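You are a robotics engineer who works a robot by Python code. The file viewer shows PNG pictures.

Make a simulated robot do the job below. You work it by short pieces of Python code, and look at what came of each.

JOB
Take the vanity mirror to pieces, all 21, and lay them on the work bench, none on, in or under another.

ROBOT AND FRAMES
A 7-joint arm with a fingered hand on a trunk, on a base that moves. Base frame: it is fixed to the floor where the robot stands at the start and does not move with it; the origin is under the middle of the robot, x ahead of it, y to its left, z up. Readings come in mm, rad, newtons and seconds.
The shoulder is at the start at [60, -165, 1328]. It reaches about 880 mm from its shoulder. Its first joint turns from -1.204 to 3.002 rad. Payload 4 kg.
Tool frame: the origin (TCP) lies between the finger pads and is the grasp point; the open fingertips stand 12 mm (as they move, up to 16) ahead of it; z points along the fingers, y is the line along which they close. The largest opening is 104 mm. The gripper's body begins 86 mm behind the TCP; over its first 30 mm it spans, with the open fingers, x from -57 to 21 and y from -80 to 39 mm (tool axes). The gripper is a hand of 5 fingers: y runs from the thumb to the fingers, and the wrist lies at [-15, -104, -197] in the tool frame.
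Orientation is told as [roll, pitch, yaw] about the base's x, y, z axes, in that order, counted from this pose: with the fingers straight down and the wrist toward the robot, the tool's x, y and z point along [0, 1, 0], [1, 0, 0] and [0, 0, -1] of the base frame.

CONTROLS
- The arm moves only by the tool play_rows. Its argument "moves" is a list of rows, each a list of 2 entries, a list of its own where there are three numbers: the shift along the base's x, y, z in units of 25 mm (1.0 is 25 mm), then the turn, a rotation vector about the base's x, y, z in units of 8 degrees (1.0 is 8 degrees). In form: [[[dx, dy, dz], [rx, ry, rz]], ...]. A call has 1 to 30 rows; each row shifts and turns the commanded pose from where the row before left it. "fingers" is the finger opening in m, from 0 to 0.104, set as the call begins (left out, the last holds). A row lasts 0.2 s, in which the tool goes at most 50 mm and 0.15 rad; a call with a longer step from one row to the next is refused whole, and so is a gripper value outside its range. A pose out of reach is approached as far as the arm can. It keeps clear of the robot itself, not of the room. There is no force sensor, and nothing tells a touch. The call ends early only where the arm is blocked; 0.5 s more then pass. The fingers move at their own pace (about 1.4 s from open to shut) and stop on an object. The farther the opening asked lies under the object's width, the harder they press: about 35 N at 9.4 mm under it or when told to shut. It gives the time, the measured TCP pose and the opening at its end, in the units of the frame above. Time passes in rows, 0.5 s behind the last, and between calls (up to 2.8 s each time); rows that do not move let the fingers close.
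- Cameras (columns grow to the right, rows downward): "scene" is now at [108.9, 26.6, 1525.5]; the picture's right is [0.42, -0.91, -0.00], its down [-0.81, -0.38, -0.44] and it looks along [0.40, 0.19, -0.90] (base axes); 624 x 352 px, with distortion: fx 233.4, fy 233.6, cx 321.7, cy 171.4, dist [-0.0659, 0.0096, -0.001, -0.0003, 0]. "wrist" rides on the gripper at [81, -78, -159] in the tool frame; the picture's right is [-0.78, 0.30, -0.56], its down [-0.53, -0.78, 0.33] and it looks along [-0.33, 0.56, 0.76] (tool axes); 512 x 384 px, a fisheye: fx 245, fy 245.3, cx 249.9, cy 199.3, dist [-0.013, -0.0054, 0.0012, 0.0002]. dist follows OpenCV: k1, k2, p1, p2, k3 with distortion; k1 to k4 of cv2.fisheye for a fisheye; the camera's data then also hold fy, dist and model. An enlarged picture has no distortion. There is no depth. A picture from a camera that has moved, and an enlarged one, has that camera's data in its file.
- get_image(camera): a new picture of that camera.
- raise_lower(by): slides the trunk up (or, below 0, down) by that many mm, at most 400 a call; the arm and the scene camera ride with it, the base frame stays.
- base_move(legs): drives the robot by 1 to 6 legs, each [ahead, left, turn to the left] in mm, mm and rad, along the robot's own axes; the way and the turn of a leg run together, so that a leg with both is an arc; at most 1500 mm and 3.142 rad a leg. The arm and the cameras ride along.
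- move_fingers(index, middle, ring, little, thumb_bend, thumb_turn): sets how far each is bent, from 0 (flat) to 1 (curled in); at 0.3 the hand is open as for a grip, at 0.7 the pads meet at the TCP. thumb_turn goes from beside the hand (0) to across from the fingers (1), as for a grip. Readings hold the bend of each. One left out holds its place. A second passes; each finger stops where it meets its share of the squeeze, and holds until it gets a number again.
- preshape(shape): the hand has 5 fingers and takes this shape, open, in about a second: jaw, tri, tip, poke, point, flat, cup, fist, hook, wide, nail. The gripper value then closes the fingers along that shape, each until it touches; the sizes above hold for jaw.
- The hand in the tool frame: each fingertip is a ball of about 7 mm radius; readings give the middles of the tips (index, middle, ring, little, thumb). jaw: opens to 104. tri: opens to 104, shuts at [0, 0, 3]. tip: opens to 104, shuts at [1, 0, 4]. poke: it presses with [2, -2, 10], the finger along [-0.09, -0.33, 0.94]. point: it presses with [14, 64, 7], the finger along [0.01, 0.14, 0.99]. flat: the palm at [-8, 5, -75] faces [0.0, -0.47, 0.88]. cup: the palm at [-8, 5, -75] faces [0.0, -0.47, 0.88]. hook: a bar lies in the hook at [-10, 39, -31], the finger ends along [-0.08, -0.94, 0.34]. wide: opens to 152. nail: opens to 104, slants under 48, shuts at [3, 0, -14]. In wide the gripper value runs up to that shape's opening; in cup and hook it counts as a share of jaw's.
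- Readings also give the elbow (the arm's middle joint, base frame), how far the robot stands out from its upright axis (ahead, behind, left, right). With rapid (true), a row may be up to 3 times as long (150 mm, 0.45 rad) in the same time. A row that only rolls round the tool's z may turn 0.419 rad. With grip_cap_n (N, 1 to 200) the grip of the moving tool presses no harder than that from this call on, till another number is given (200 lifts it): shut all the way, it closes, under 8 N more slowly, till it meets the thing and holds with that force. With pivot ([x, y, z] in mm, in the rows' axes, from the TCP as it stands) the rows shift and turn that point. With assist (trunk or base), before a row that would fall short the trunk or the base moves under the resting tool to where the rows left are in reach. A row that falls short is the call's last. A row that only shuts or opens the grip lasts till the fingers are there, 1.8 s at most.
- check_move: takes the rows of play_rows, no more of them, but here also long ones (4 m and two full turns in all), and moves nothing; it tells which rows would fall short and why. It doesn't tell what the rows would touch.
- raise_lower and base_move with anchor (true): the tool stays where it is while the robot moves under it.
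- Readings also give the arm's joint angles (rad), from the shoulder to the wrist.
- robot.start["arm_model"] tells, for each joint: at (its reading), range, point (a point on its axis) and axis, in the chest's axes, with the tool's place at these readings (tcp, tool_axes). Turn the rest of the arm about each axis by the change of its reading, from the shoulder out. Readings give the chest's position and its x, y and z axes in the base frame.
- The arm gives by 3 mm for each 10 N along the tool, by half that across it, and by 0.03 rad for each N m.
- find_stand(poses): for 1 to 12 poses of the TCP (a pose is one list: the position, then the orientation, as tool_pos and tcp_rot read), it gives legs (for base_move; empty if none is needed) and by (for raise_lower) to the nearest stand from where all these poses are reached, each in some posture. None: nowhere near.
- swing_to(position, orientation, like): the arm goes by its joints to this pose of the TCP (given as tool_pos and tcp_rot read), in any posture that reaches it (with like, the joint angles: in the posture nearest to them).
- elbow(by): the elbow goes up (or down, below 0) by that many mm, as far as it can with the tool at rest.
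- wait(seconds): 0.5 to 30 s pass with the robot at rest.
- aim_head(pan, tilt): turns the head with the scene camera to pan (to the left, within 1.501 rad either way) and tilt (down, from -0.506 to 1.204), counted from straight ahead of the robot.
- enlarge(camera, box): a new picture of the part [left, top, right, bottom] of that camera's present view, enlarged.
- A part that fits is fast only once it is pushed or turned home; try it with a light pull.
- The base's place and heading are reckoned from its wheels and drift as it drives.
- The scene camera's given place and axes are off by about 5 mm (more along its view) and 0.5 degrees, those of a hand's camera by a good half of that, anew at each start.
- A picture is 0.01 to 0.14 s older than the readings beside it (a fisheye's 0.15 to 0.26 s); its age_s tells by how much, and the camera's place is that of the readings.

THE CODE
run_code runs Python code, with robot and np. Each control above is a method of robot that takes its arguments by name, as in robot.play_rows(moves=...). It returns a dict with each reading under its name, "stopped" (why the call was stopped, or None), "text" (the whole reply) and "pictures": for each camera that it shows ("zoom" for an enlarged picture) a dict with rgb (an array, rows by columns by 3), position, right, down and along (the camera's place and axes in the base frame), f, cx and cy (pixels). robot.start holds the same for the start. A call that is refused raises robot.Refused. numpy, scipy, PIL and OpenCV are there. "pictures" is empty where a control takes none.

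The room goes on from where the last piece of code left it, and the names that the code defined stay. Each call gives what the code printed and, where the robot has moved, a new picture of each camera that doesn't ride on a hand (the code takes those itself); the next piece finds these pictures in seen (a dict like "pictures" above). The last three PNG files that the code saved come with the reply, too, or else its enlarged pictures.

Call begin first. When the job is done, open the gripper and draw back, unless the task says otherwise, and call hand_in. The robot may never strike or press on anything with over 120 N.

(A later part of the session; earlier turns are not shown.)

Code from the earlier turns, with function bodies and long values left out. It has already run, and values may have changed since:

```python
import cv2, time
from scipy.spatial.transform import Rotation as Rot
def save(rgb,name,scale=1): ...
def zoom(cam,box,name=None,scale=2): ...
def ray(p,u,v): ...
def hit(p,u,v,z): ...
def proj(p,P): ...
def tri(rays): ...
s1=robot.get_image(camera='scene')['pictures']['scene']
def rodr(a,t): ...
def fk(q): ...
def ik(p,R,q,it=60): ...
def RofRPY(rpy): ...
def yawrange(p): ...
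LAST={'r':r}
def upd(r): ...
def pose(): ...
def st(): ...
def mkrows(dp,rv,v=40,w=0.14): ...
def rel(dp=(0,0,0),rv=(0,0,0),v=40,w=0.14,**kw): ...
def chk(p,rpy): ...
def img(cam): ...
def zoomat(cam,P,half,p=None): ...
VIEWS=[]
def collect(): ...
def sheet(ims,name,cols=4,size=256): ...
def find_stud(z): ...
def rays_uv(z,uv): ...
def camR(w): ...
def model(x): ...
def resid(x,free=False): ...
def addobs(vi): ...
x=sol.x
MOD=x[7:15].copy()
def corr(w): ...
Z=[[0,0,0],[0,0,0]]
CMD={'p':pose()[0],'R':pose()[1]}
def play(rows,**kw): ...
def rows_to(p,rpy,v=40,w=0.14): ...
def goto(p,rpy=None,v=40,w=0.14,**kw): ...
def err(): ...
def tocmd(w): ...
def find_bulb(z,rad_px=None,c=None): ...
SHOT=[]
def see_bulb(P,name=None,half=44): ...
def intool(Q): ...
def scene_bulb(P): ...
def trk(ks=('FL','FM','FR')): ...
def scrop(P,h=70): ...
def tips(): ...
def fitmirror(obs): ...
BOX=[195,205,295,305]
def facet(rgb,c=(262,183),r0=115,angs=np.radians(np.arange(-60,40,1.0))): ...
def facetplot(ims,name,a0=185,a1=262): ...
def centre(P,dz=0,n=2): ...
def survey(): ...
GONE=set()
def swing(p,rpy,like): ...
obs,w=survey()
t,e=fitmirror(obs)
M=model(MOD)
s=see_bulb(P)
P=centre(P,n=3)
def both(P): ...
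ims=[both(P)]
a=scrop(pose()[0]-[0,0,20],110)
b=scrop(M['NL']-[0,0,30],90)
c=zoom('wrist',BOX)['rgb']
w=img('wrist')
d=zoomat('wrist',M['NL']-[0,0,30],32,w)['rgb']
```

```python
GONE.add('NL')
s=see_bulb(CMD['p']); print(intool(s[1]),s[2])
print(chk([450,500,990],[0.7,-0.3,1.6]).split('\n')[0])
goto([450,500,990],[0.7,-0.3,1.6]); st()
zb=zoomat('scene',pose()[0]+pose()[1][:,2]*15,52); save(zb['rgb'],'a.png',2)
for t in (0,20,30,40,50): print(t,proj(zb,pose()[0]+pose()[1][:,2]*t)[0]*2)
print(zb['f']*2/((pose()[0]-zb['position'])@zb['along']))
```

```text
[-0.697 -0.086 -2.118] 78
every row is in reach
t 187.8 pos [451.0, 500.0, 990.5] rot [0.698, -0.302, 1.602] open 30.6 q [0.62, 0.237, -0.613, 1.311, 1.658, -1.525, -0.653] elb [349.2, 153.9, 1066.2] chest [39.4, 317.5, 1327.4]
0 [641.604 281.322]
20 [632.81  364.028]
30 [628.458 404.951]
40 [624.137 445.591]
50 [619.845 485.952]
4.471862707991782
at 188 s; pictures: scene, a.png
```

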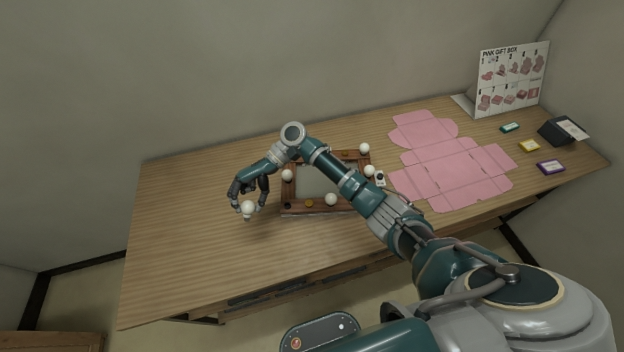

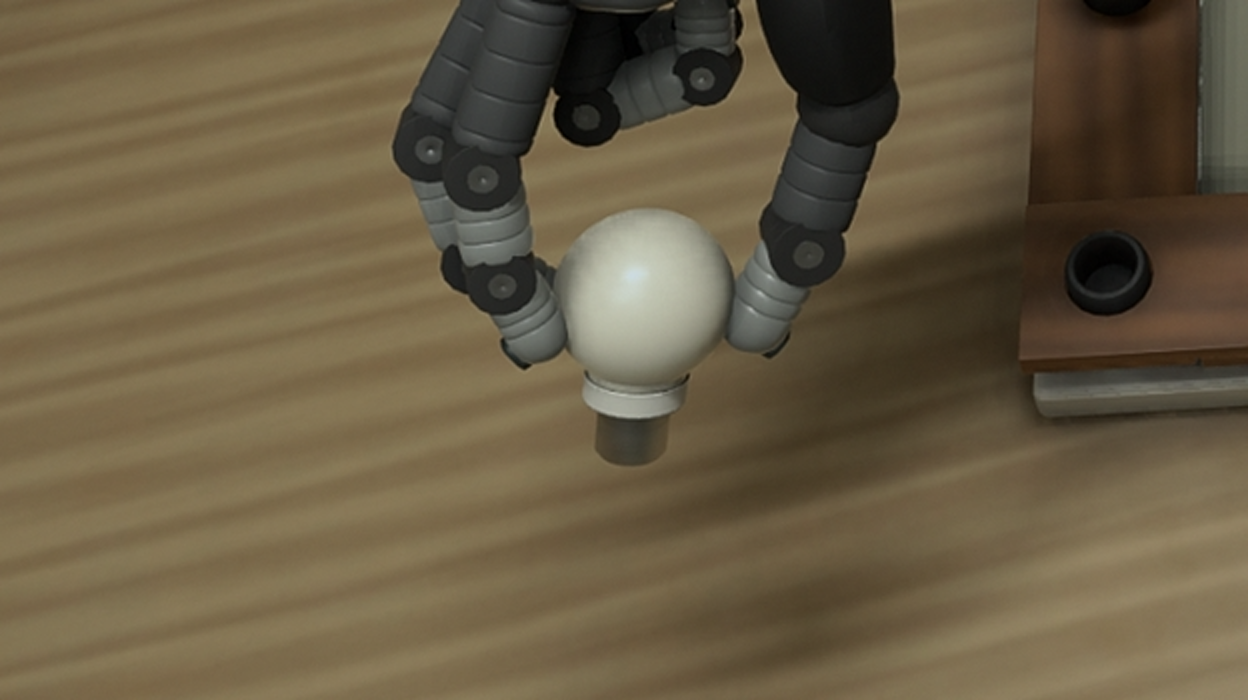

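```python
goto([470,480,960],[0,0,1.0])
ims=[]
# pink card corner in stored wrist views
for vi in (1,3,4,8,9):
    ims.append(VIEWS[vi]['w']['rgb'])
C0=np.array([640,45,815.])
out=[]
for vi in (1,3,4,9,10):
    w=VIEWS[vi]['w']; print(vi,proj(w,C0),proj(w,[525,10,815]))
a=np.hstack([cv2.resize(VIEWS[3]['w']['rgb'][270:384,0:150],None,fx=5,fy=5,interpolation=cv2.INTER_CUBIC),cv2.resize(VIEWS[4]['w']['rgb'][215:329,0:150],None,fx=5,fy=5,interpolation=cv2.INTER_CUBIC)])
b=np.hstack([cv2.resize(VIEWS[9]['w']['rgb'][270:384,170:320],None,fx=5,fy=5,interpolation=cv2.INTER_CUBIC),cv2.resize(VIEWS[10]['w']['rgb'][270:384,170:320],None,fx=5,fy=5,interpolation=cv2.INTER_CUBIC)])
save(np.vstack([a,b]),'a.png')
print('cab',hit(s1,333/2,452/2,0),hit(s1,208/2,294/2,900),hit(s1,100/2,690/2,0))
```

```text
1 [[245.508 274.301]] [[222.797 338.772]]
3 [[117.286 352.855]] [[ 47.061 300.635]]
4 [[ 33.045 315.62 ]] [[ 23.158 228.656]]
9 [[192.832 355.87 ]] [[159.032 405.675]]
10 [[221.515 356.244]] [[161.318 383.616]]
cab [ 193.157 1555.356   -0.   ] [ 201.242 1314.918  900.   ] [-659.632 1393.421    0.   ]
at 190 s; pictures: scene, a.png
```

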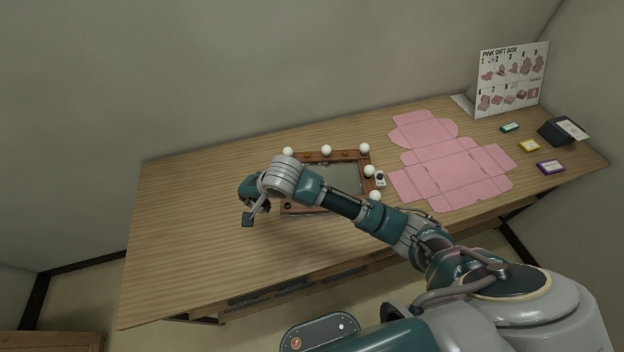

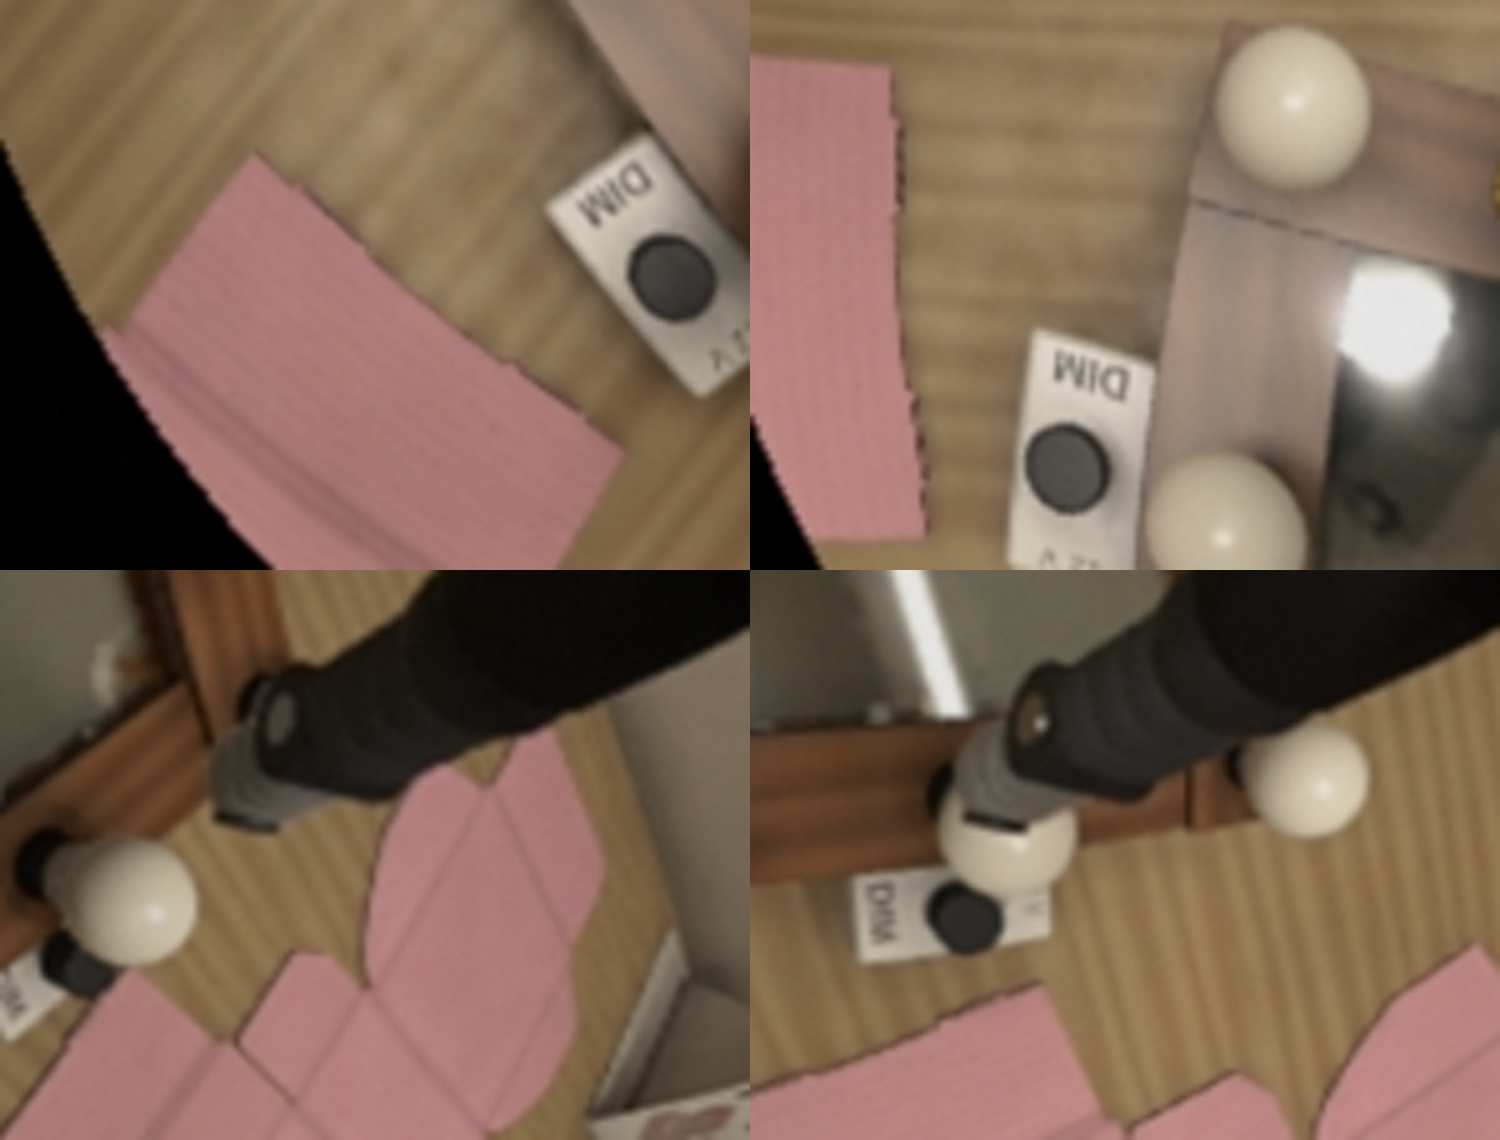

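```python
PV=x[15:].reshape(-1,6)
def vcam(vi):
    w=corr(VIEWS[vi]['w']); w['position']=w['position']+PV[vi,:3]; Rr=Rot.from_rotvec(PV[vi,3:]).as_matrix()
    for k in('right','down','along'): w[k]=Rr@w[k]
    return w
def px(u,v,x0,y0): return (x0+(u+0.5)/5-0.5,y0+(v+0.5)/5-0.5)
rs=[ray(vcam(3),*px(625,453,0,270)),ray(vcam(4),*px(928-750,537,0,215)),ray(vcam(9),*px(133,965-570,170,270)),ray(vcam(10),*px(1040-750,983-570,170,270))]
print(tri(rs))
s=img('scene')
for uv in [(143,160),(118,330),(609,167),(387,174),(300,277),(450,96)]:
    p=hit(s,*uv,805); print(uv,p,'n,t',p[:2]@np.array([0.973,0.231]),p[:2]@np.array([-0.231,0.973]))
```

```text
(array([655.701,  40.315, 804.558]), [0.8, 0.5, 1.1, 1.2])
(143, 160) [ 785.728 1028.106  805.   ] n,t 1002.005408709751 818.8435590691072
(118, 330) [185.619 879.58  805.   ] n,t 383.7898880434278 812.9537074364638
(609, 167) [ 626.676 -935.194  805.   ] n,t 393.7257012447566 -1054.7056571186706
(387, 174) [654.496  43.126 805.   ] n,t 646.7867579683647 -109.22655494973739
(300, 277) [305.712 379.503 805.   ] n,t 385.1227023758293 298.63690564605525
(450, 96) [1118.076 -399.246  805.   ] n,t 995.6623467139074 -646.7423026352647
at 190 s; pictures: none, as the robot has not moved
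```

```python
TZ=803.0
NV=np.array([0.9725,0.2329,0]); TV=np.array([-0.2329,0.9725,0])
def nt(n,t,z): return NV*n+TV*t+np.array([0,0,z])
def resync(): CMD['p'],CMD['R']=pose()
goto([470,480,1080],[0,0,1.0]); e0=err()
r=upd(robot.base_move(legs=[[0,200,0]])); r=upd(robot.raise_lower(by=-110)); resync(); print(r['text'])
r=upd(robot.aim_head(pan=-0.3,tilt=0.85))
for n,t in [(830,660),(830,450),(755,660),(755,450)]:
    print(n,t,chk(nt(n,t,TZ+36),[0,0,1.02]).split('\n')[0])
for k in M:
    if k[0]!='n': print(k,[ 'every' in chk(M[k],[0,0,y]) for y in (-0.6,0,0.6,1.2)])
```

```text
time_s: 195.1
tool_pos: [423.9, 677.3, 971.8]
tcp_rot: [0.001, -0.003, 1.002]
opening: 31.4
shape: tri
bend: [0.57, 0.57, 1.0, 1.0, 0.59, 1.0]
fingertips: [[9.0, 22.4, 4.4], [-8.8, 24.7, 3.5], [-25.7, -4.9, -65.1], [-37.1, -5.6, -70.1], [-1.7, -23.1, 2.6]]
joint angles: [0.691, 0.307, -0.744, 2.094, 0.654, -1.653, 0.311]
elbow: [324.3, 333.0, 975.9]
trunk travel left (down, up): [-712.0, 198.0]
robot x, y, heading: [-11.3, 516.4, 0.238]
stands out: [522.0, 240.0, 240.0, 329.0]
chest position: [-9.3, 514.0, 1218.5]
chest axes: [[0.9718, 0.2357, -0.0022], [-0.2357, 0.9718, 0.0015], [0.0025, -0.0009, 1.0]]
head pan, tilt: [-0.3, 0.948]
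830 660 would fall short: row 8 (row 8: the arm is stretched; short by 8.0 mm and 0.0 rad; the last pose is in reach with the trunk moved by -50.0 mm; with assist the robot looks for a place from which the rows are in reach)
830 450 every row is in reach
755 660 every row is in reach
755 450 every row is in reach
FL [True, True, True, True]
ML [True, True, True, True]
NL [True, True, True, True]
FM [True, True, True, False]
NM [True, True, True, True]
FR [True, True, True, False]
MR [True, True, True, True]
NR [True, True, True, True]
at 196 s; pictures: scene
```

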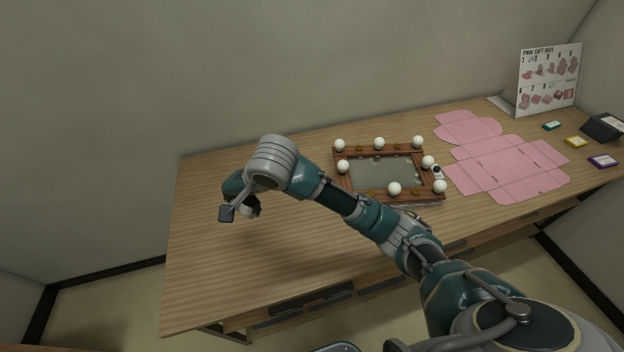

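```python
SL=[nt(n,t,0) for n in (825,750) for t in (630,560,490,420)]
S=SL[0]; errs=[]
goto(S+[0,0,900],[0,0,1.02],grip_cap_n=10); errs.append(err())
goto(S+[0,0,860],None,v=20); errs.append(err())
goto(S+[0,0,848],None,v=10); errs.append(err()); print(np.array(errs))
e=np.mean(errs,0); CMD['p']=CMD['p']+e[:3]; CMD['R']=Rot.from_rotvec(e[3:]/1000).as_matrix()@CMD['R']
goto(S+[0,0,844],[0,0,1.02]); print(err())
for i in range(8):
    rel([0,0,-1.5]); e=err(); print(CMD['p'][2],e,tips())
    if e[2]>2.3: break
sheet([zoom('wrist',BOX)['rgb'],scrop(CMD['p']-[0,0,20],90)],'a.png',2,512)
```

```text
[[ 3.014  0.082 -1.8    0.328 -1.376 -1.   ]
 [ 1.914 -0.818 -0.2    0.522  0.853  3.   ]
 [ 2.714 -1.318 -2.    -0.852  0.524 -1.   ]]
[ 0.014 -0.618  0.4   -1.899 -1.18  -0.999]
842.5 [-0.586 -0.818  0.3   -0.852  0.524 -1.   ] (31.8, [9.0, 24.2, 3.6], [-9.4, 24.6, 3.3], [-0.2, -23.2, 2.8])
841.0 [-1.686 -0.418  0.4   -0.852  0.523 -0.   ] (31.9, [9.0, 24.2, 3.6], [-9.4, 24.6, 3.3], [-0.2, -23.2, 2.8])
839.5 [-0.086 -0.818  1.9    0.852 -0.523 -0.   ] (31.9, [9.0, 24.2, 3.6], [-9.4, 24.6, 3.3], [-0.2, -23.2, 2.8])
838.0 [-0.186 -0.618  1.7   -0.    -0.    -1.   ] (31.9, [9.0, 24.2, 3.6], [-9.4, 24.6, 3.3], [-0.2, -23.2, 2.8])
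836.5 [-0.786  1.182  1.    -0.    -0.    -1.   ] (32.1, [9.0, 24.2, 3.6], [-9.4, 24.6, 3.3], [-0.2, -23.2, 2.8])
835.0 [-0.486  1.282  2.     0.33  -1.375  1.999] (32.4, [8.6, 23.4, 2.9], [-7.6, 24.3, 3.5], [-0.2, -23.2, 2.8])
833.5 [-0.686 -0.018  4.2   -0.198 -2.227 -3.001] (32.1, [8.6, 23.4, 2.9], [-7.6, 24.3, 3.5], [-0.2, -23.2, 2.8])
at 205 s; pictures: scene, a.png
```

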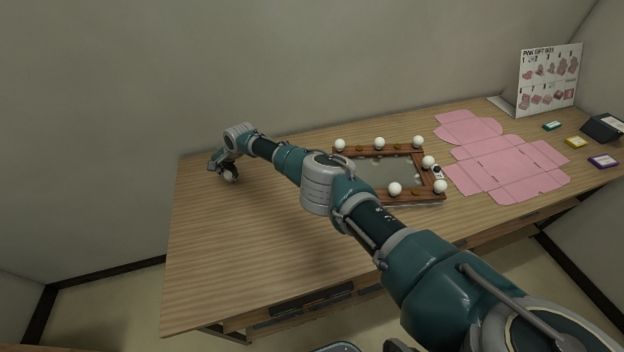

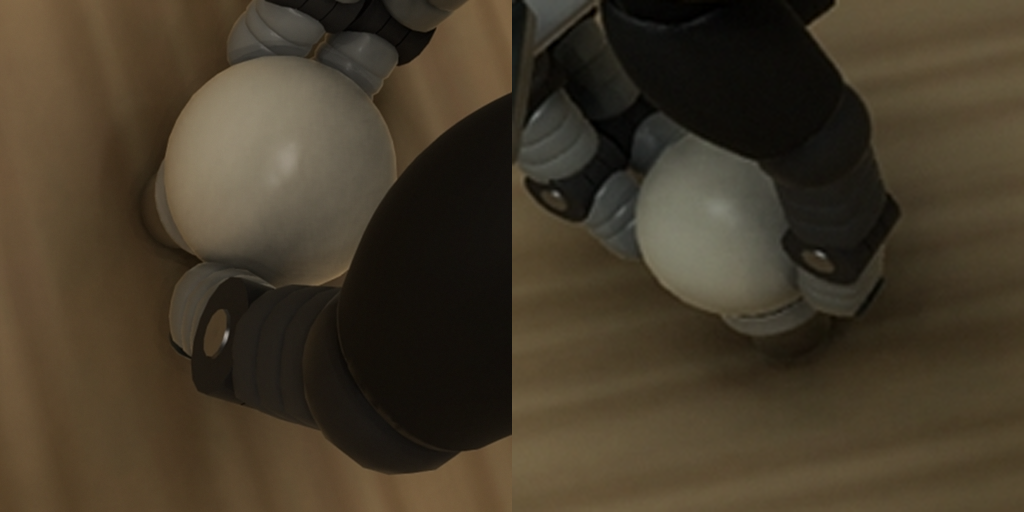

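```python
rel([0,0,2.5]); print(err()); play([Z,Z],grip_cap_n=2); print(tips()); play([Z],fingers=0.042); print(tips()); a=scrop(CMD['p']-[0,0,20],90); play([Z],fingers=0.056); print(tips(),see_bulb(CMD['p']+[0,0,3]))
rel([0,0,60],v=15); print(see_bulb(S+[0,0,840]))
sheet([a,scrop(S+[0,0,825],90),SHOT[-2],SHOT[-1]],'a.png',2,512)
```

```text
[-0.586  0.482  2.    -0.657  2.751 -0.002]
(32.9, [8.9, 24.3, 3.7], [-7.9, 24.5, 4.1], [-1.0, -24.3, 2.7])
(41.1, [9.5, 28.8, 4.5], [-8.1, 27.8, 3.8], [-0.2, -28.5, 2.9])
(55.0, [8.0, 34.6, 3.6], [-7.6, 35.0, 4.4], [-1.4, -35.0, 3.1]) (array([656.624, 805.018, 839.   ]), array([655.633, 804.787, 840.41 ]), 136)
(array([654.863, 805.402, 840.   ]), array([655.349, 805.52 , 839.055]), 180)
at 210 s; pictures: scene, a.png
```

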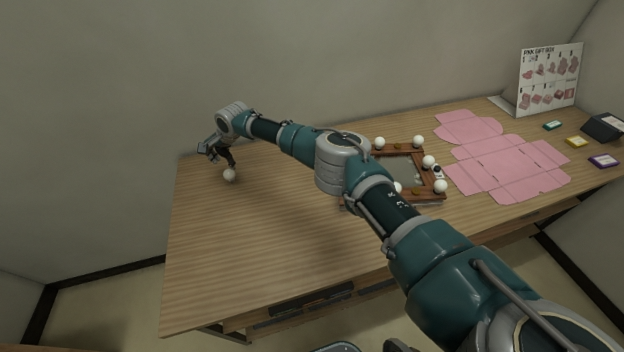

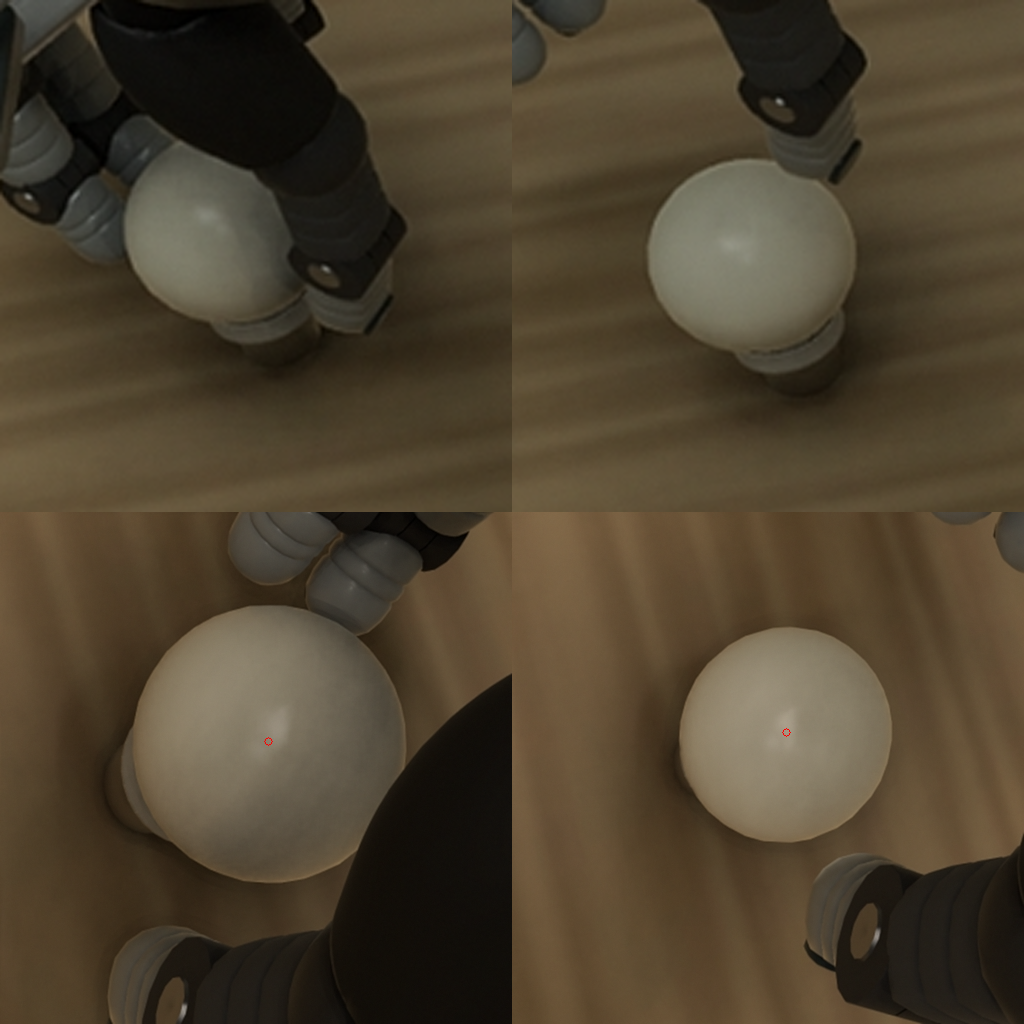

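```python
goto(S+[0,0,960]); goto([560,300,990],[0,0,0.3]); st(); print(err())
obs,w=survey(); t,e=fitmirror(obs); print(obs,t,e); MOD[:3]=t; M=model(MOD)
def grab_bulb(k,yaw):
    P=M[k].copy(); goto(P+[0,0,75],[0,0,yaw],fingers=0.06); goto(P+[0,0,38]); s=see_bulb(P); print(k,'seen',s,P)
    assert s is not None and s[2]>90 and np.linalg.norm(s[1]-P)<10
    P[:2]=s[0][:2]; goto(P+[0,0,-3],None,v=12); P=centre(P,n=3); print(P,err(),LAST['r']['elbow'])
    play([Z,Z,Z,Z],fingers=0.0,grip_cap_n=18); print(tips(),err()); return P
P=grab_bulb('ML',0.2)
ims=[both(P)]
for i in range(4):
    rel([0,0,3]); print(tips(),err()); ims.append(both(P))
    if tips()[0]<26: break
sheet([a for a,b in ims]+[b for a,b in ims],'a.png',len(ims),340)
```

```text
t 214.7 pos [559.4, 303.8, 990.1] rot [0.001, 0.004, 0.302] open 55.3 q [1.295, 1.464, -1.353, 1.995, 1.187, -0.969, 0.572] elb [218.8, 52.5, 1200.4] chest [-9.2, 511.0, 1215.3]
[-0.6    3.8    0.1   -0.231  4.117  1.998]
{'nFL': array([736.767, 338.544, 859.22 ]), 'nNL': array([528.733, 341.466, 859.22 ]), 'nNR': array([526.603, 198.285, 859.22 ])} [631.665 268.309  -0.015] [-0.044 -0.004  0.04   0.211  0.004 -0.206]
ML seen (array([634.435, 415.606, 877.583]), array([635.727, 414.798, 874.842]), 168) [633.83  411.822 877.583]
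[634.435 415.606 877.583] [-1.135  1.294 -0.783  2.74   1.579  1.998] [330.9, 143.5, 1141.5]
(29.9, [8.4, 22.4, 3.6], [-8.2, 21.3, 3.5], [0.1, -23.9, 2.8]) [-0.735  1.294 -0.983  1.959  0.401  4.   ]
(29.3, [8.4, 22.4, 3.6], [-8.2, 21.3, 3.5], [0.1, -23.9, 2.8]) [-0.335 -0.006 -3.383  1.933  5.501  4.992]
(29.0, [8.4, 22.4, 3.6], [-8.2, 21.3, 3.5], [0.1, -23.9, 2.8]) [-1.235  0.894 -0.283  0.578  2.16   3.999]
(29.0, [8.4, 22.4, 3.6], [-8.2, 21.3, 3.5], [0.1, -23.9, 2.8]) [-0.235  0.994  0.617  0.578  2.16   3.999]
(29.0, [8.4, 22.4, 3.6], [-8.2, 21.3, 3.5], [0.1, -23.9, 2.8]) [-0.835  0.794  0.317  0.378  3.14   3.998]
at 222 s; pictures: scene, a.png
```

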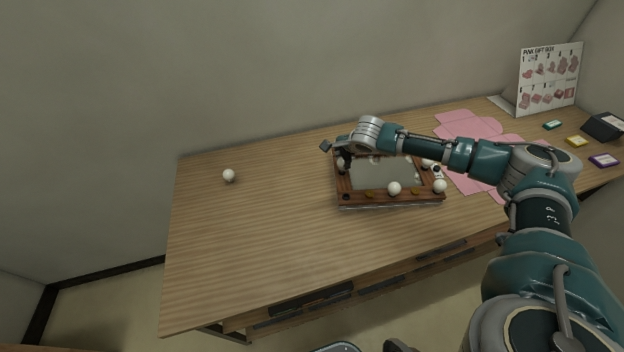

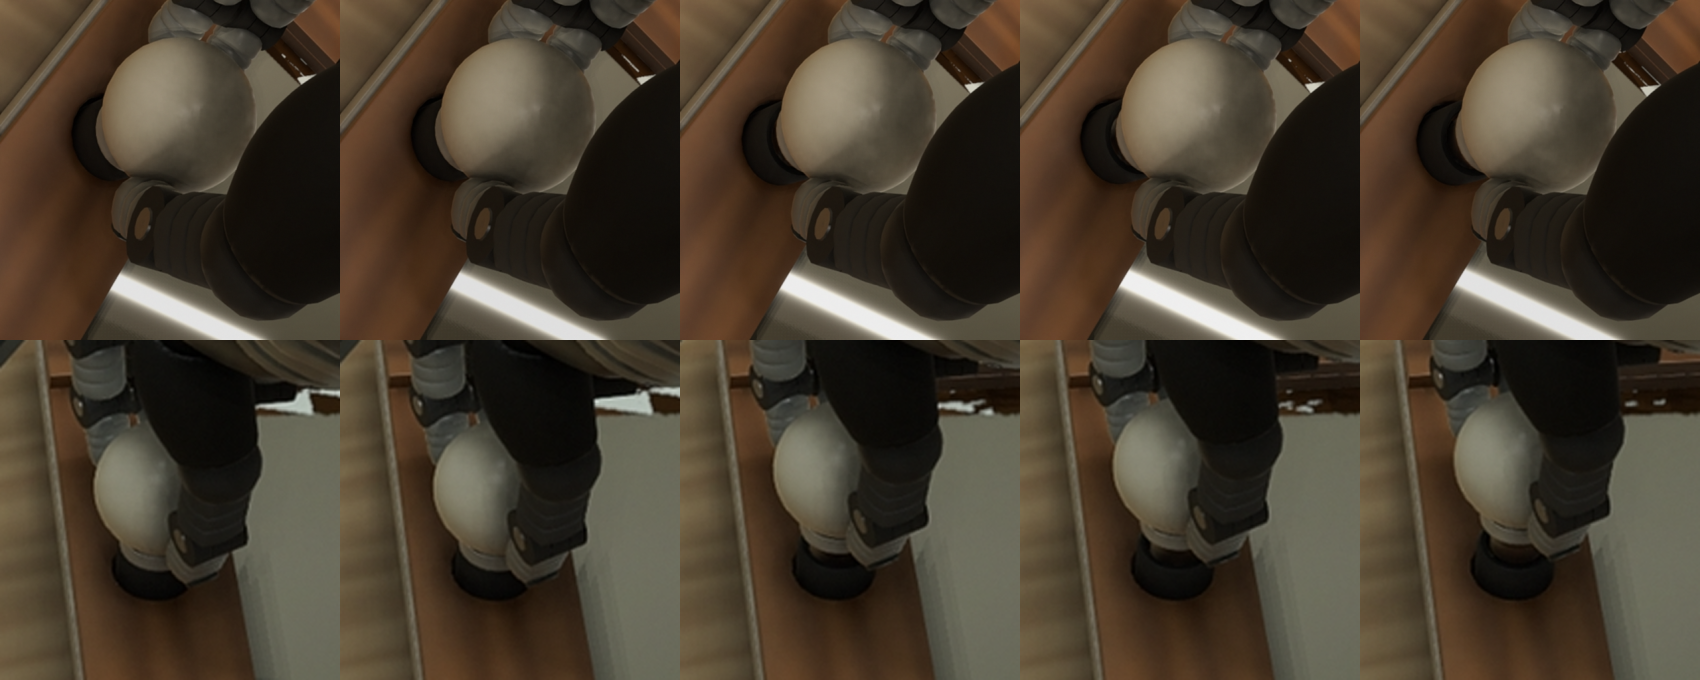

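```python
def pull_bulb():
    for i in range(4):
        rel([0,0,3]); e=err()
        if tips()[0]<26: raise RuntimeError('grip lost')
    print('pulled',tips(),e)
    assert e[2]>-3.5
def place_bulb(S,yaw=1.02):
    rel([0,0,16],v=8,grip_cap_n=10); rel([0,0,60],v=25); assert tips()[0]>26
    goto(S+[0,0,955],[0,0,yaw],v=35); s=see_bulb(CMD['p']); print('in hand',intool(s[1]),s[2],tips(),LAST['r']['elbow']); assert tips()[0]>26
    E=[err()]; goto(S+[0,0,860],None,v=25); E.append(err()); goto(S+[0,0,842],None,v=9); E.append(err()); b=np.mean(E,0)[2]
    for i in range(8):
        rel([0,0,-1.5]); e=err()
        if e[2]-b>2.3: break
    print('touch',CMD['p'][2],e,b); a=zoom('wrist',BOX)['rgb']
    rel([0,0,1.5]); play([Z,Z],grip_cap_n=2); play([Z],fingers=0.042); play([Z],fingers=0.056)
    rel([0,0,60],v=15); s=see_bulb(S+[0,0,839.5]); print('placed',s); b=SHOT[-1]; goto(S+[0,0,960]); return [a,b]
GONE.add('ML'); ims=place_bulb(SL[1]); sheet(ims,'a.png',2,400)
```

```text
in hand [ 1.431 -3.457 -5.951] 74 (30.0, [8.3, 22.7, 4.1], [-9.5, 21.0, 3.9], [-0.7, -24.4, 3.0]) [420.4, 394.6, 1155.5]
touch 830.0000000000001 [-0.489 -0.043  2.7   -3.081  0.712  4.001] -0.36666666666663633
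placed None
at 240 s; pictures: scene, a.png
```

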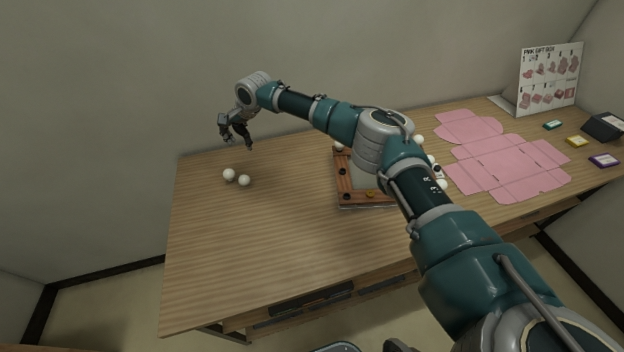

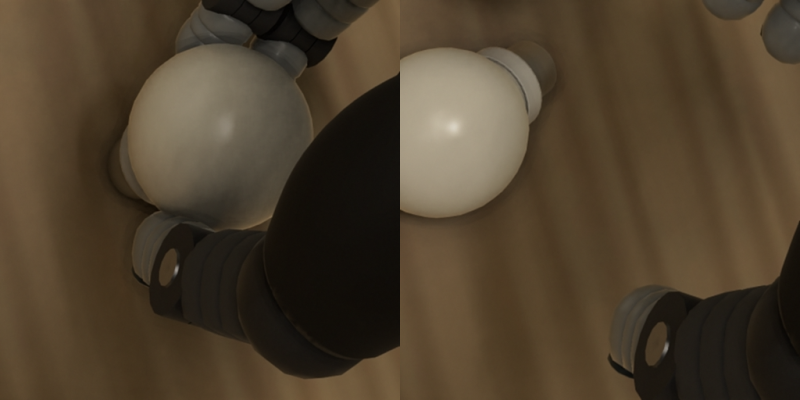

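```python
Q=SL[1]+[-25,20,820]
a=scrop(Q,130); w=img('wrist'); b=zoomat('wrist',Q,80,w)['rgb']; upd(robot.wait(seconds=4)); c=scrop(Q,130); d=zoomat('wrist',Q,80,w)['rgb']
sheet([a,b,c,d],'a.png',2,512)
```

```text
at 244 s; pictures: scene, a.png
```

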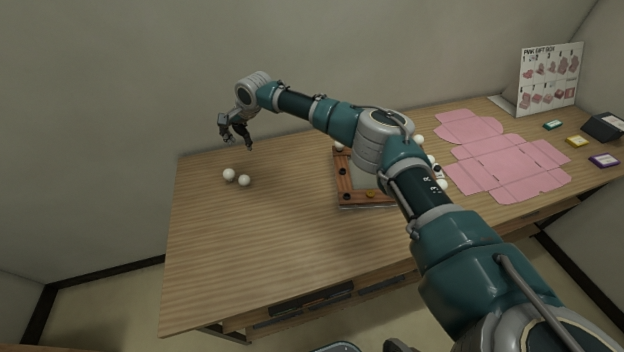

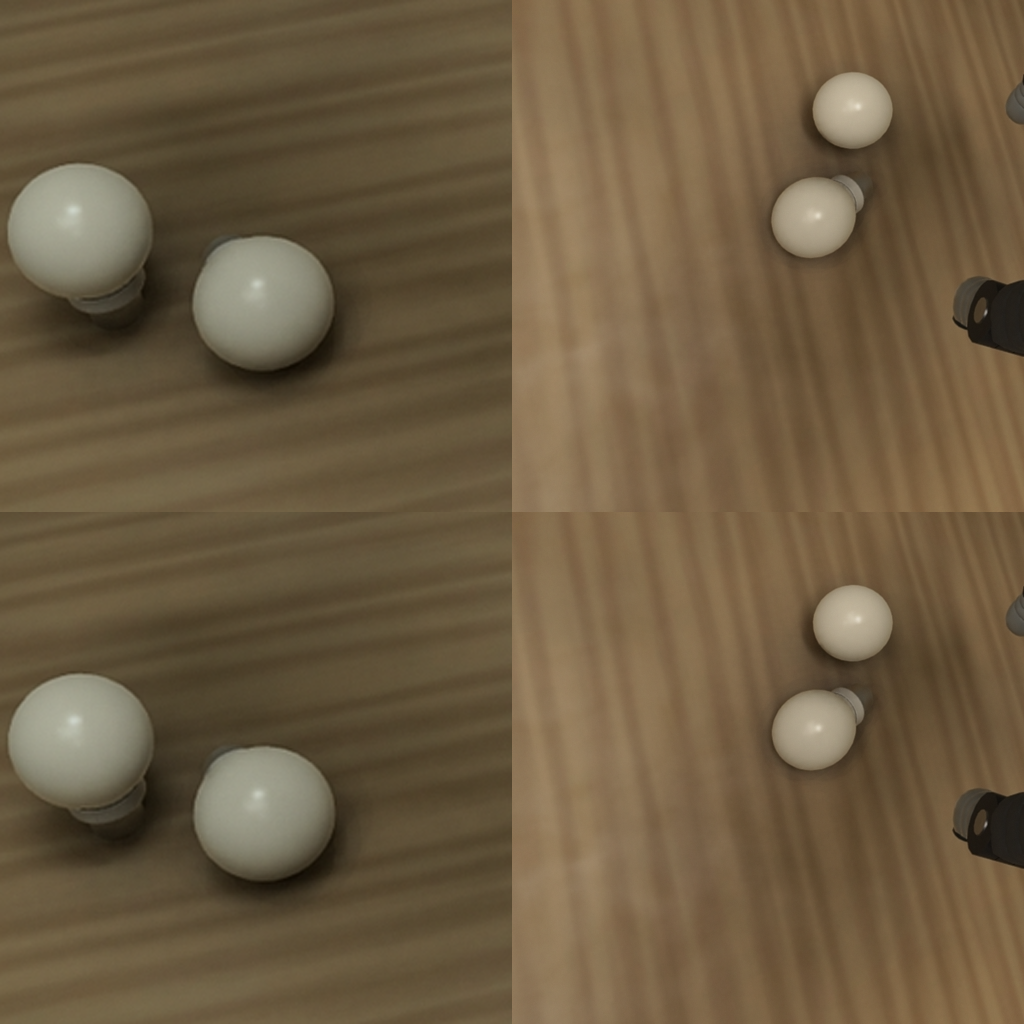

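```python
s=see_bulb(Q); s=see_bulb(np.r_[s[0][:2],823]) if s else None; print(s, None if s is None else (s[0]@NV,s[0]@TV))
for n,t in [(885,440),(880,370),(735,645),(800,700),(730,715)]:
    print(n,t,[chk(nt(n,t,TZ+30),[0,0,y]).split('\n')[0][:30] for y in (0.5,1.02)])
def place_bulb(S,yaw=1.02):
    rel([0,0,16],v=8,grip_cap_n=10); rel([0,0,60],v=25); assert tips()[0]>26
    goto(S+[0,0,950],[0,0,yaw],v=35); s=see_bulb(CMD['p']); print('in hand',intool(s[1]),s[2],tips(),LAST['r']['elbow']); assert tips()[0]>26
    E=[err()]; goto(S+[0,0,860],None,v=25); E.append(err()); goto(S+[0,0,842],None,v=9); E.append(err()); b=np.mean(E,0)[2]
    for i in range(10):
        rel([0,0,-1.5]); e=err()
        if e[2]-b>2.3: break
    print('touch',CMD['p'][2],e,b); I=[zoom('wrist',BOX)['rgb']]
    rel([0,0,2]); play([Z,Z],grip_cap_n=1.5); I.append(zoom('wrist',BOX)['rgb'])
    play([Z]*5,fingers=0.040); I.append(zoom('wrist',BOX)['rgb']); print(tips())
    play([Z]*3,fingers=0.05); I.append(zoom('wrist',BOX)['rgb'])
    play([Z],fingers=0.068); I.append(zoom('wrist',BOX)['rgb'])
    rel([0,0,36],v=6); rel([0,0,24],v=12); s=see_bulb(S+[0,0,839.5]); print('placed',s); I.append(SHOT[-1]); goto(S+[0,0,960],v=20); return I
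def grab_bulb(k,yaw):
    P=M[k].copy(); goto(P+[0,0,80],[0,0,yaw],fingers=0.06); goto(P+[0,0,38]); s=see_bulb(P); print(k,'seen',s,P)
    assert s is not None and s[2]>90 and np.linalg.norm(s[1]-P)<10
    P[:2]=(s[0][:2]+s[1][:2])/2; goto(P+[0,0,-2],None,v=12); P=centre(P,n=3); print(P,err(),LAST['r']['elbow'])
    play([Z,Z,Z,Z],fingers=0.0,grip_cap_n=18); print(tips(),err()); return P
```

```text
(array([639.799, 756.355, 823.   ]), array([640.14 , 756.534, 821.763]), 154) (np.float64(798.3599898794116), np.float64(586.545559999811))
885 440 ['every row is in reach', 'would fall short: row 5 (row 5']
880 370 ['every row is in reach', 'would fall short: row 6 (row 6']
735 645 ['every row is in reach', 'every row is in reach']
800 700 ['every row is in reach', 'every row is in reach']
730 715 ['every row is in reach', 'every row is in reach']
at 244 s; pictures: scene, 698_zoom.png, 700_zoom.png
```

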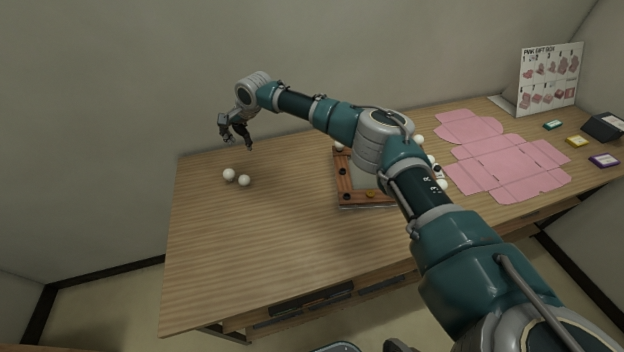

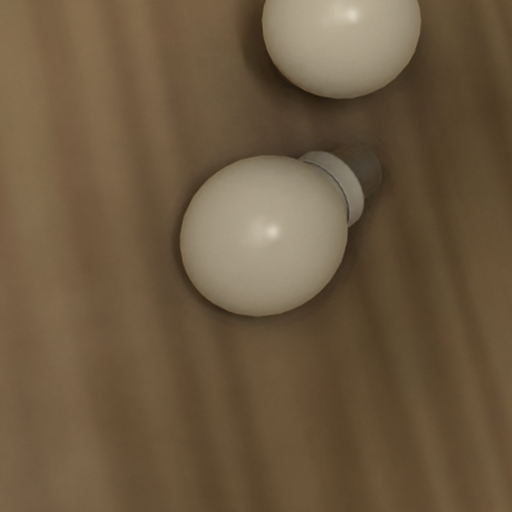

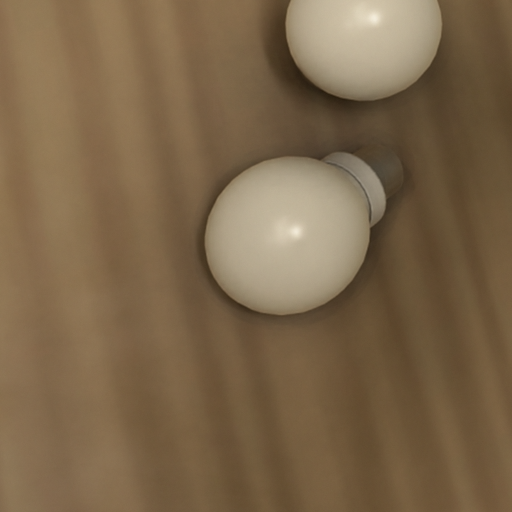

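```python
P=grab_bulb('FL',0.2); pull_bulb(); GONE.add('FL')
I=place_bulb(nt(830,480,0)); sheet(I,'a.png',3,400)
```

```text
FL seen (array([739.037, 415.543, 877.583]), array([739.87 , 415.047, 875.879]), 170) [737.805 410.254 877.583]
[738.573 413.449 877.583] [-1.573  0.051  0.817 -0.801  3.919  3.   ] [373.3, 204.8, 1138.1]
(33.1, [9.7, 27.6, 4.2], [-9.1, 25.0, 4.1], [0.2, -21.3, 3.0]) [-2.673  0.451 -0.683 -1.195  5.88   1.   ]
pulled (31.9, [9.7, 27.6, 4.2], [-10.8, 24.5, 4.3], [0.2, -21.3, 3.0]) [-1.373 -0.049 -1.383 -1.773  3.722 -0.998]
in hand [ 2.782  2.186 -2.335] 90 (33.4, [9.7, 27.6, 4.2], [-9.2, 25.2, 4.2], [0.1, -21.2, 2.1]) [418.9, 342.1, 1153.1]
touch 836.0 [-1.383  0.993  2.4   -3.734  3.473 -2.002] -0.20000000000008336
(40.2, [8.6, 27.7, 3.5], [-8.8, 27.0, 3.2], [0.0, -27.3, 2.8])
placed (array([693.634, 662.22 , 839.5  ]), array([692.585, 661.949, 841.565]), 180)
at 274 s; pictures: scene, a.png
```

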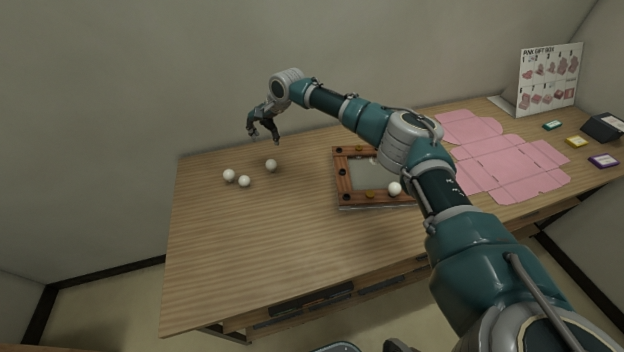

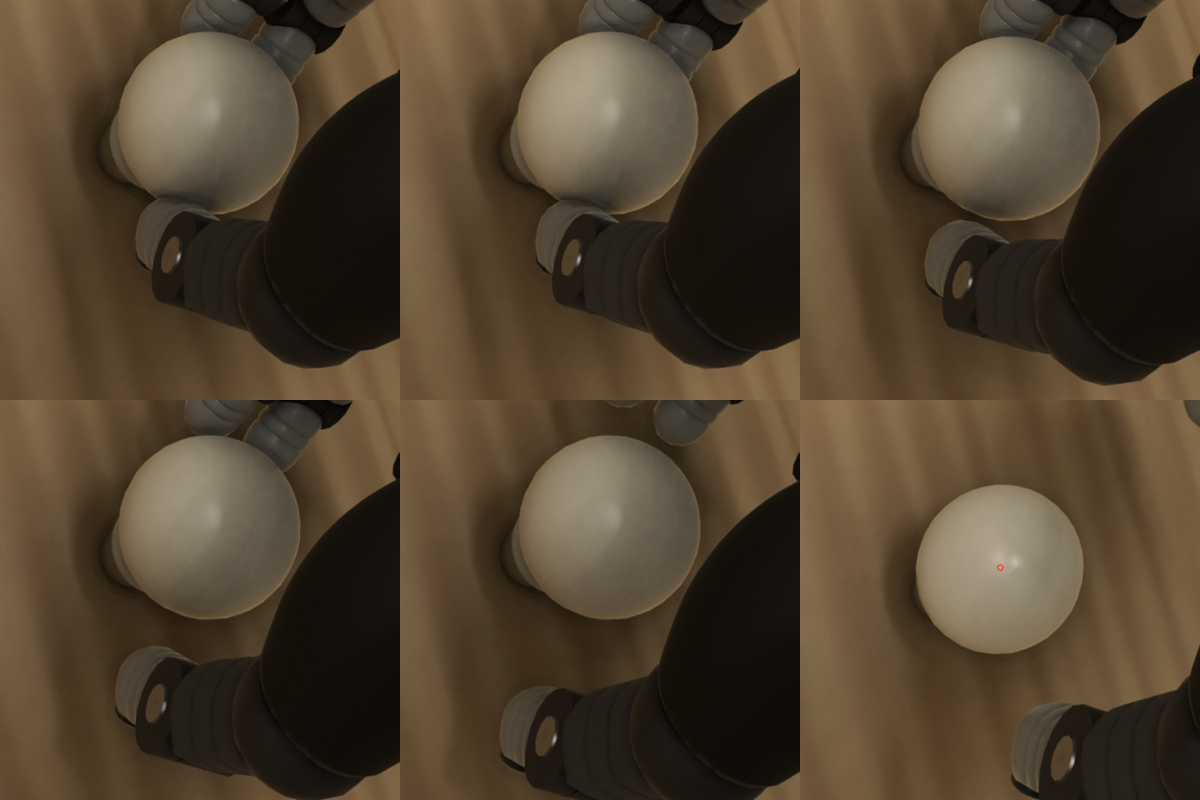

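```python
P=grab_bulb('FM',0.0); pull_bulb(); GONE.add('FM')
I=place_bulb(nt(830,398,0),0.95); sheet(I,'a.png',3,300)
```

```text
FM seen (array([735.588, 274.905, 877.583]), array([737.953, 272.785, 871.827]), 171) [735.64  266.741 877.583]
[739.301 269.695 877.583] [-2.101  0.005  0.417 -4.025  9.99   5.02 ] [337.6, 153.3, 1146.2]
(31.1, [9.1, 21.3, 3.3], [-9.2, 21.8, 2.9], [-0.3, -25.3, 3.2]) [-1.901  0.205  0.117 -4.025  9.99   5.02 ]
Traceback (most recent call last):
  File "code45", line 2, in <module>
    P=grab_bulb('FM',0.0); pull_bulb(); GONE.add('FM')
                           ~~~~~~~~~^^
  File "code41", line 5, in pull_bulb
    if tips()[0]<26: raise RuntimeError('grip lost')
                     ^^^^^^^^^^^^^^^^^^^^^^^^^^^^^^^
RuntimeError: grip lost
at 284 s; pictures: scene, 764_zoom.png, 767_zoom.png, 770_zoom.png
```

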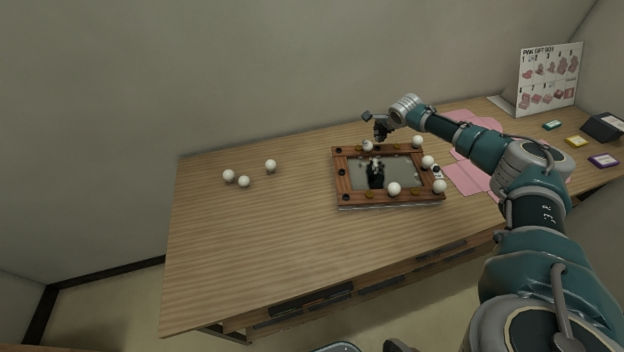

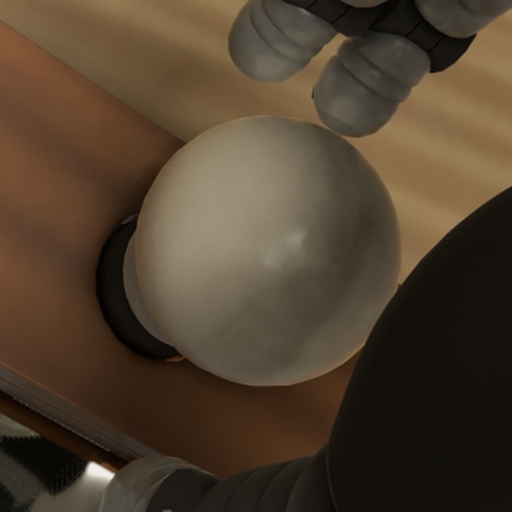

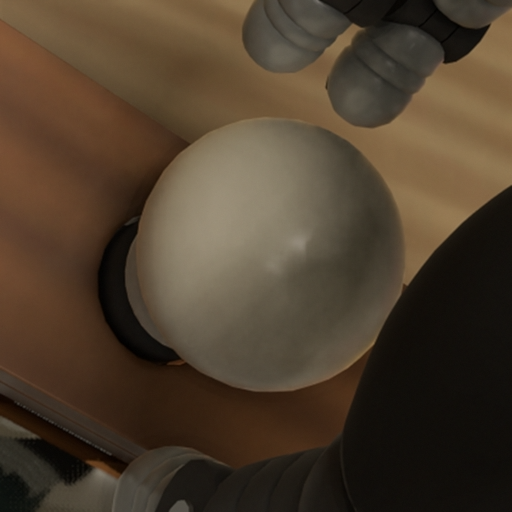

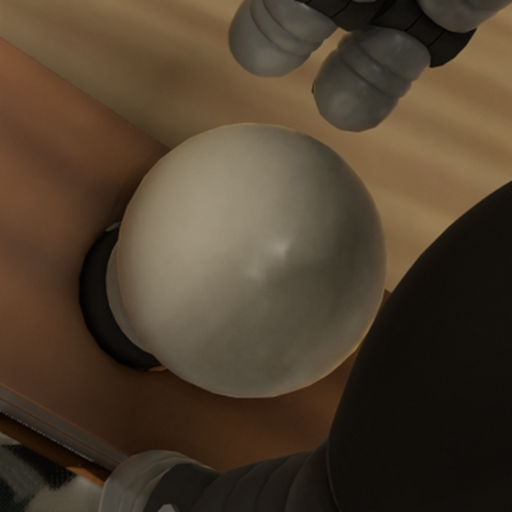

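```python
print(tips(),err(),CMD['p']); 
Q=M['FM']+[0,25,-15]
a=scrop(Q,130); w=img('wrist'); save(w['rgb'],'b.png',2); b=zoom('wrist',[150,160,310,320])['rgb']; upd(robot.wait(seconds=1)); c=scrop(Q,130)
sheet([a,b,c],'a.png',3,512)
```

```text
(18.3, [6.8, 7.8, 0.6], [-9.6, 8.1, -1.0], [1.7, -1.2, -3.3]) [-1.101  0.005 -0.283 -1.005  4.999  2.002] [739.301 269.695 881.583]
at 287 s; pictures: scene, b.png, a.png
```

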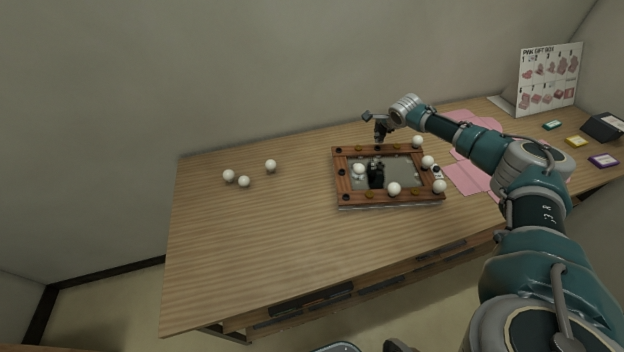

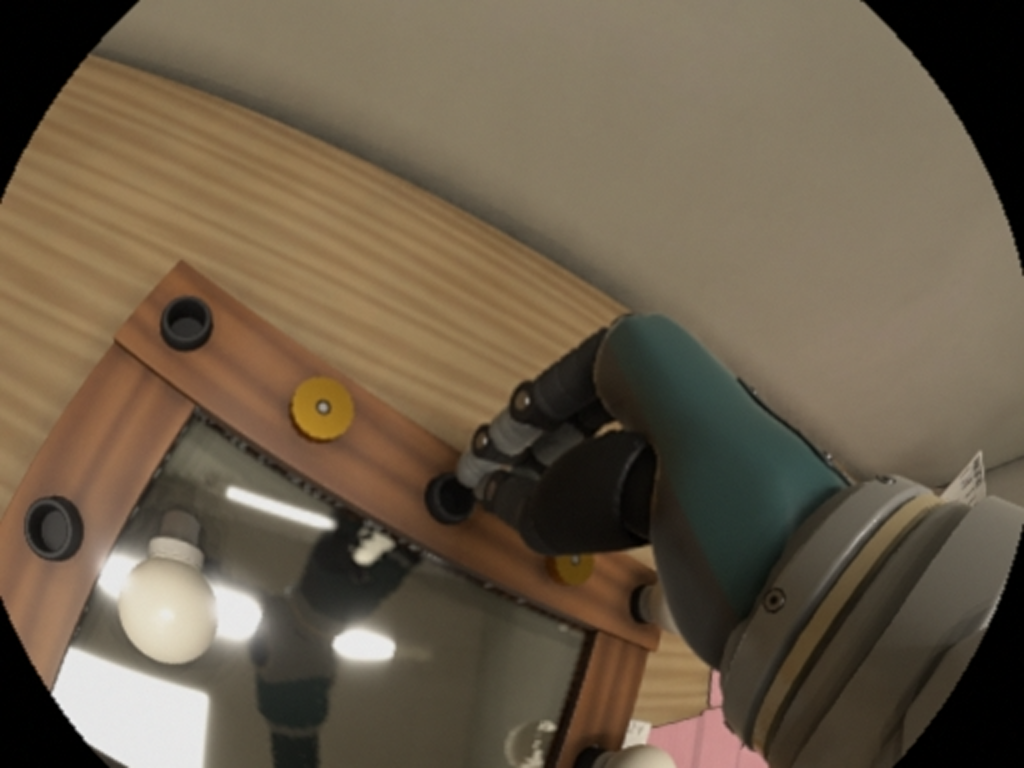

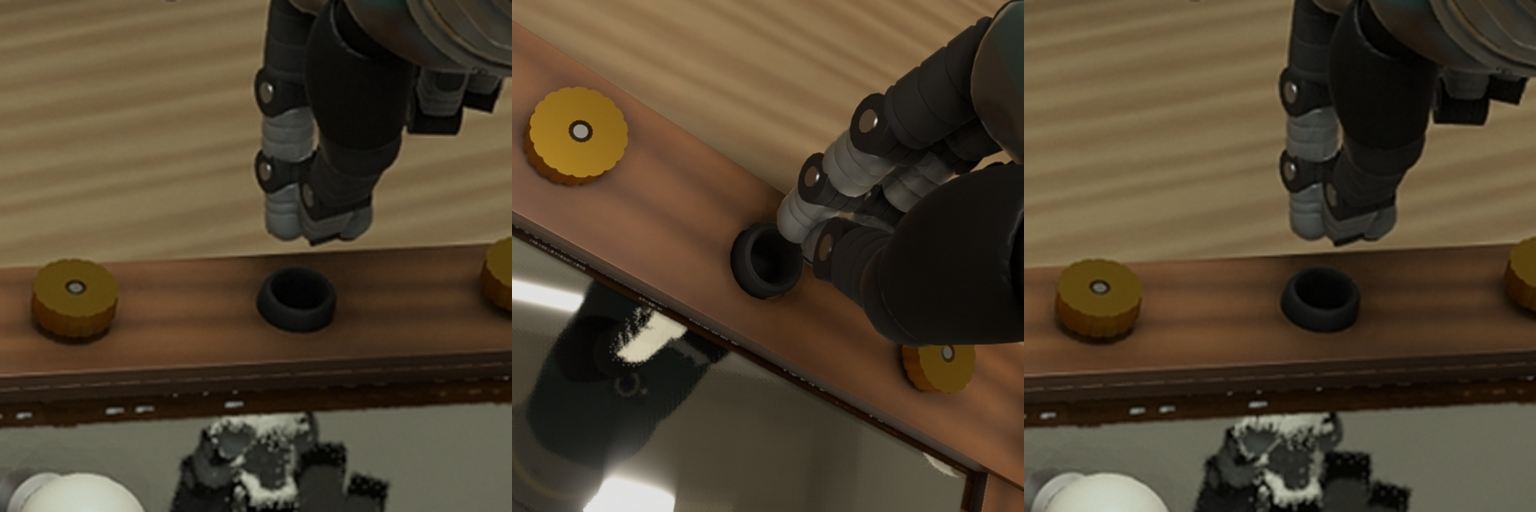

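```python
GONE.add('FM')
w=corr(w); Q=hit(w,84,304,850); print(Q, hit(w,89,260,838))
rel([0,0,60],v=20); play([Z],fingers=0.06); goto(Q+[0,0,85],[0,0,0.0]); s=see_bulb(Q); print(s,err())
z=tocmd(corr(zoomat('wrist',Q,70))); save(z['rgb'],'a.png',2)
goto(Q+[0,0,85],[0,0,1.4]); s2=see_bulb(Q); print(s2,err(),LAST['r']['elbow'])
z2=tocmd(corr(zoomat('wrist',Q,70))); save(z2['rgb'],'b.png',2)
```

```text
[636.657 359.5   850.   ] [668.904 371.959 838.   ]
(array([635.596, 359.984, 850.   ]), array([635.173, 360.41 , 851.299]), 71) [-2.957  1.2    2.    -1.     3.     0.001]
(array([635.957, 356.968, 850.   ]), array([634.899, 356.254, 852.779]), 52) [-3.157  0.8    0.6    0.985 -0.17  -0.   ] [331.1, 137.0, 1158.2]
at 293 s; pictures: scene, a.png, b.png
```

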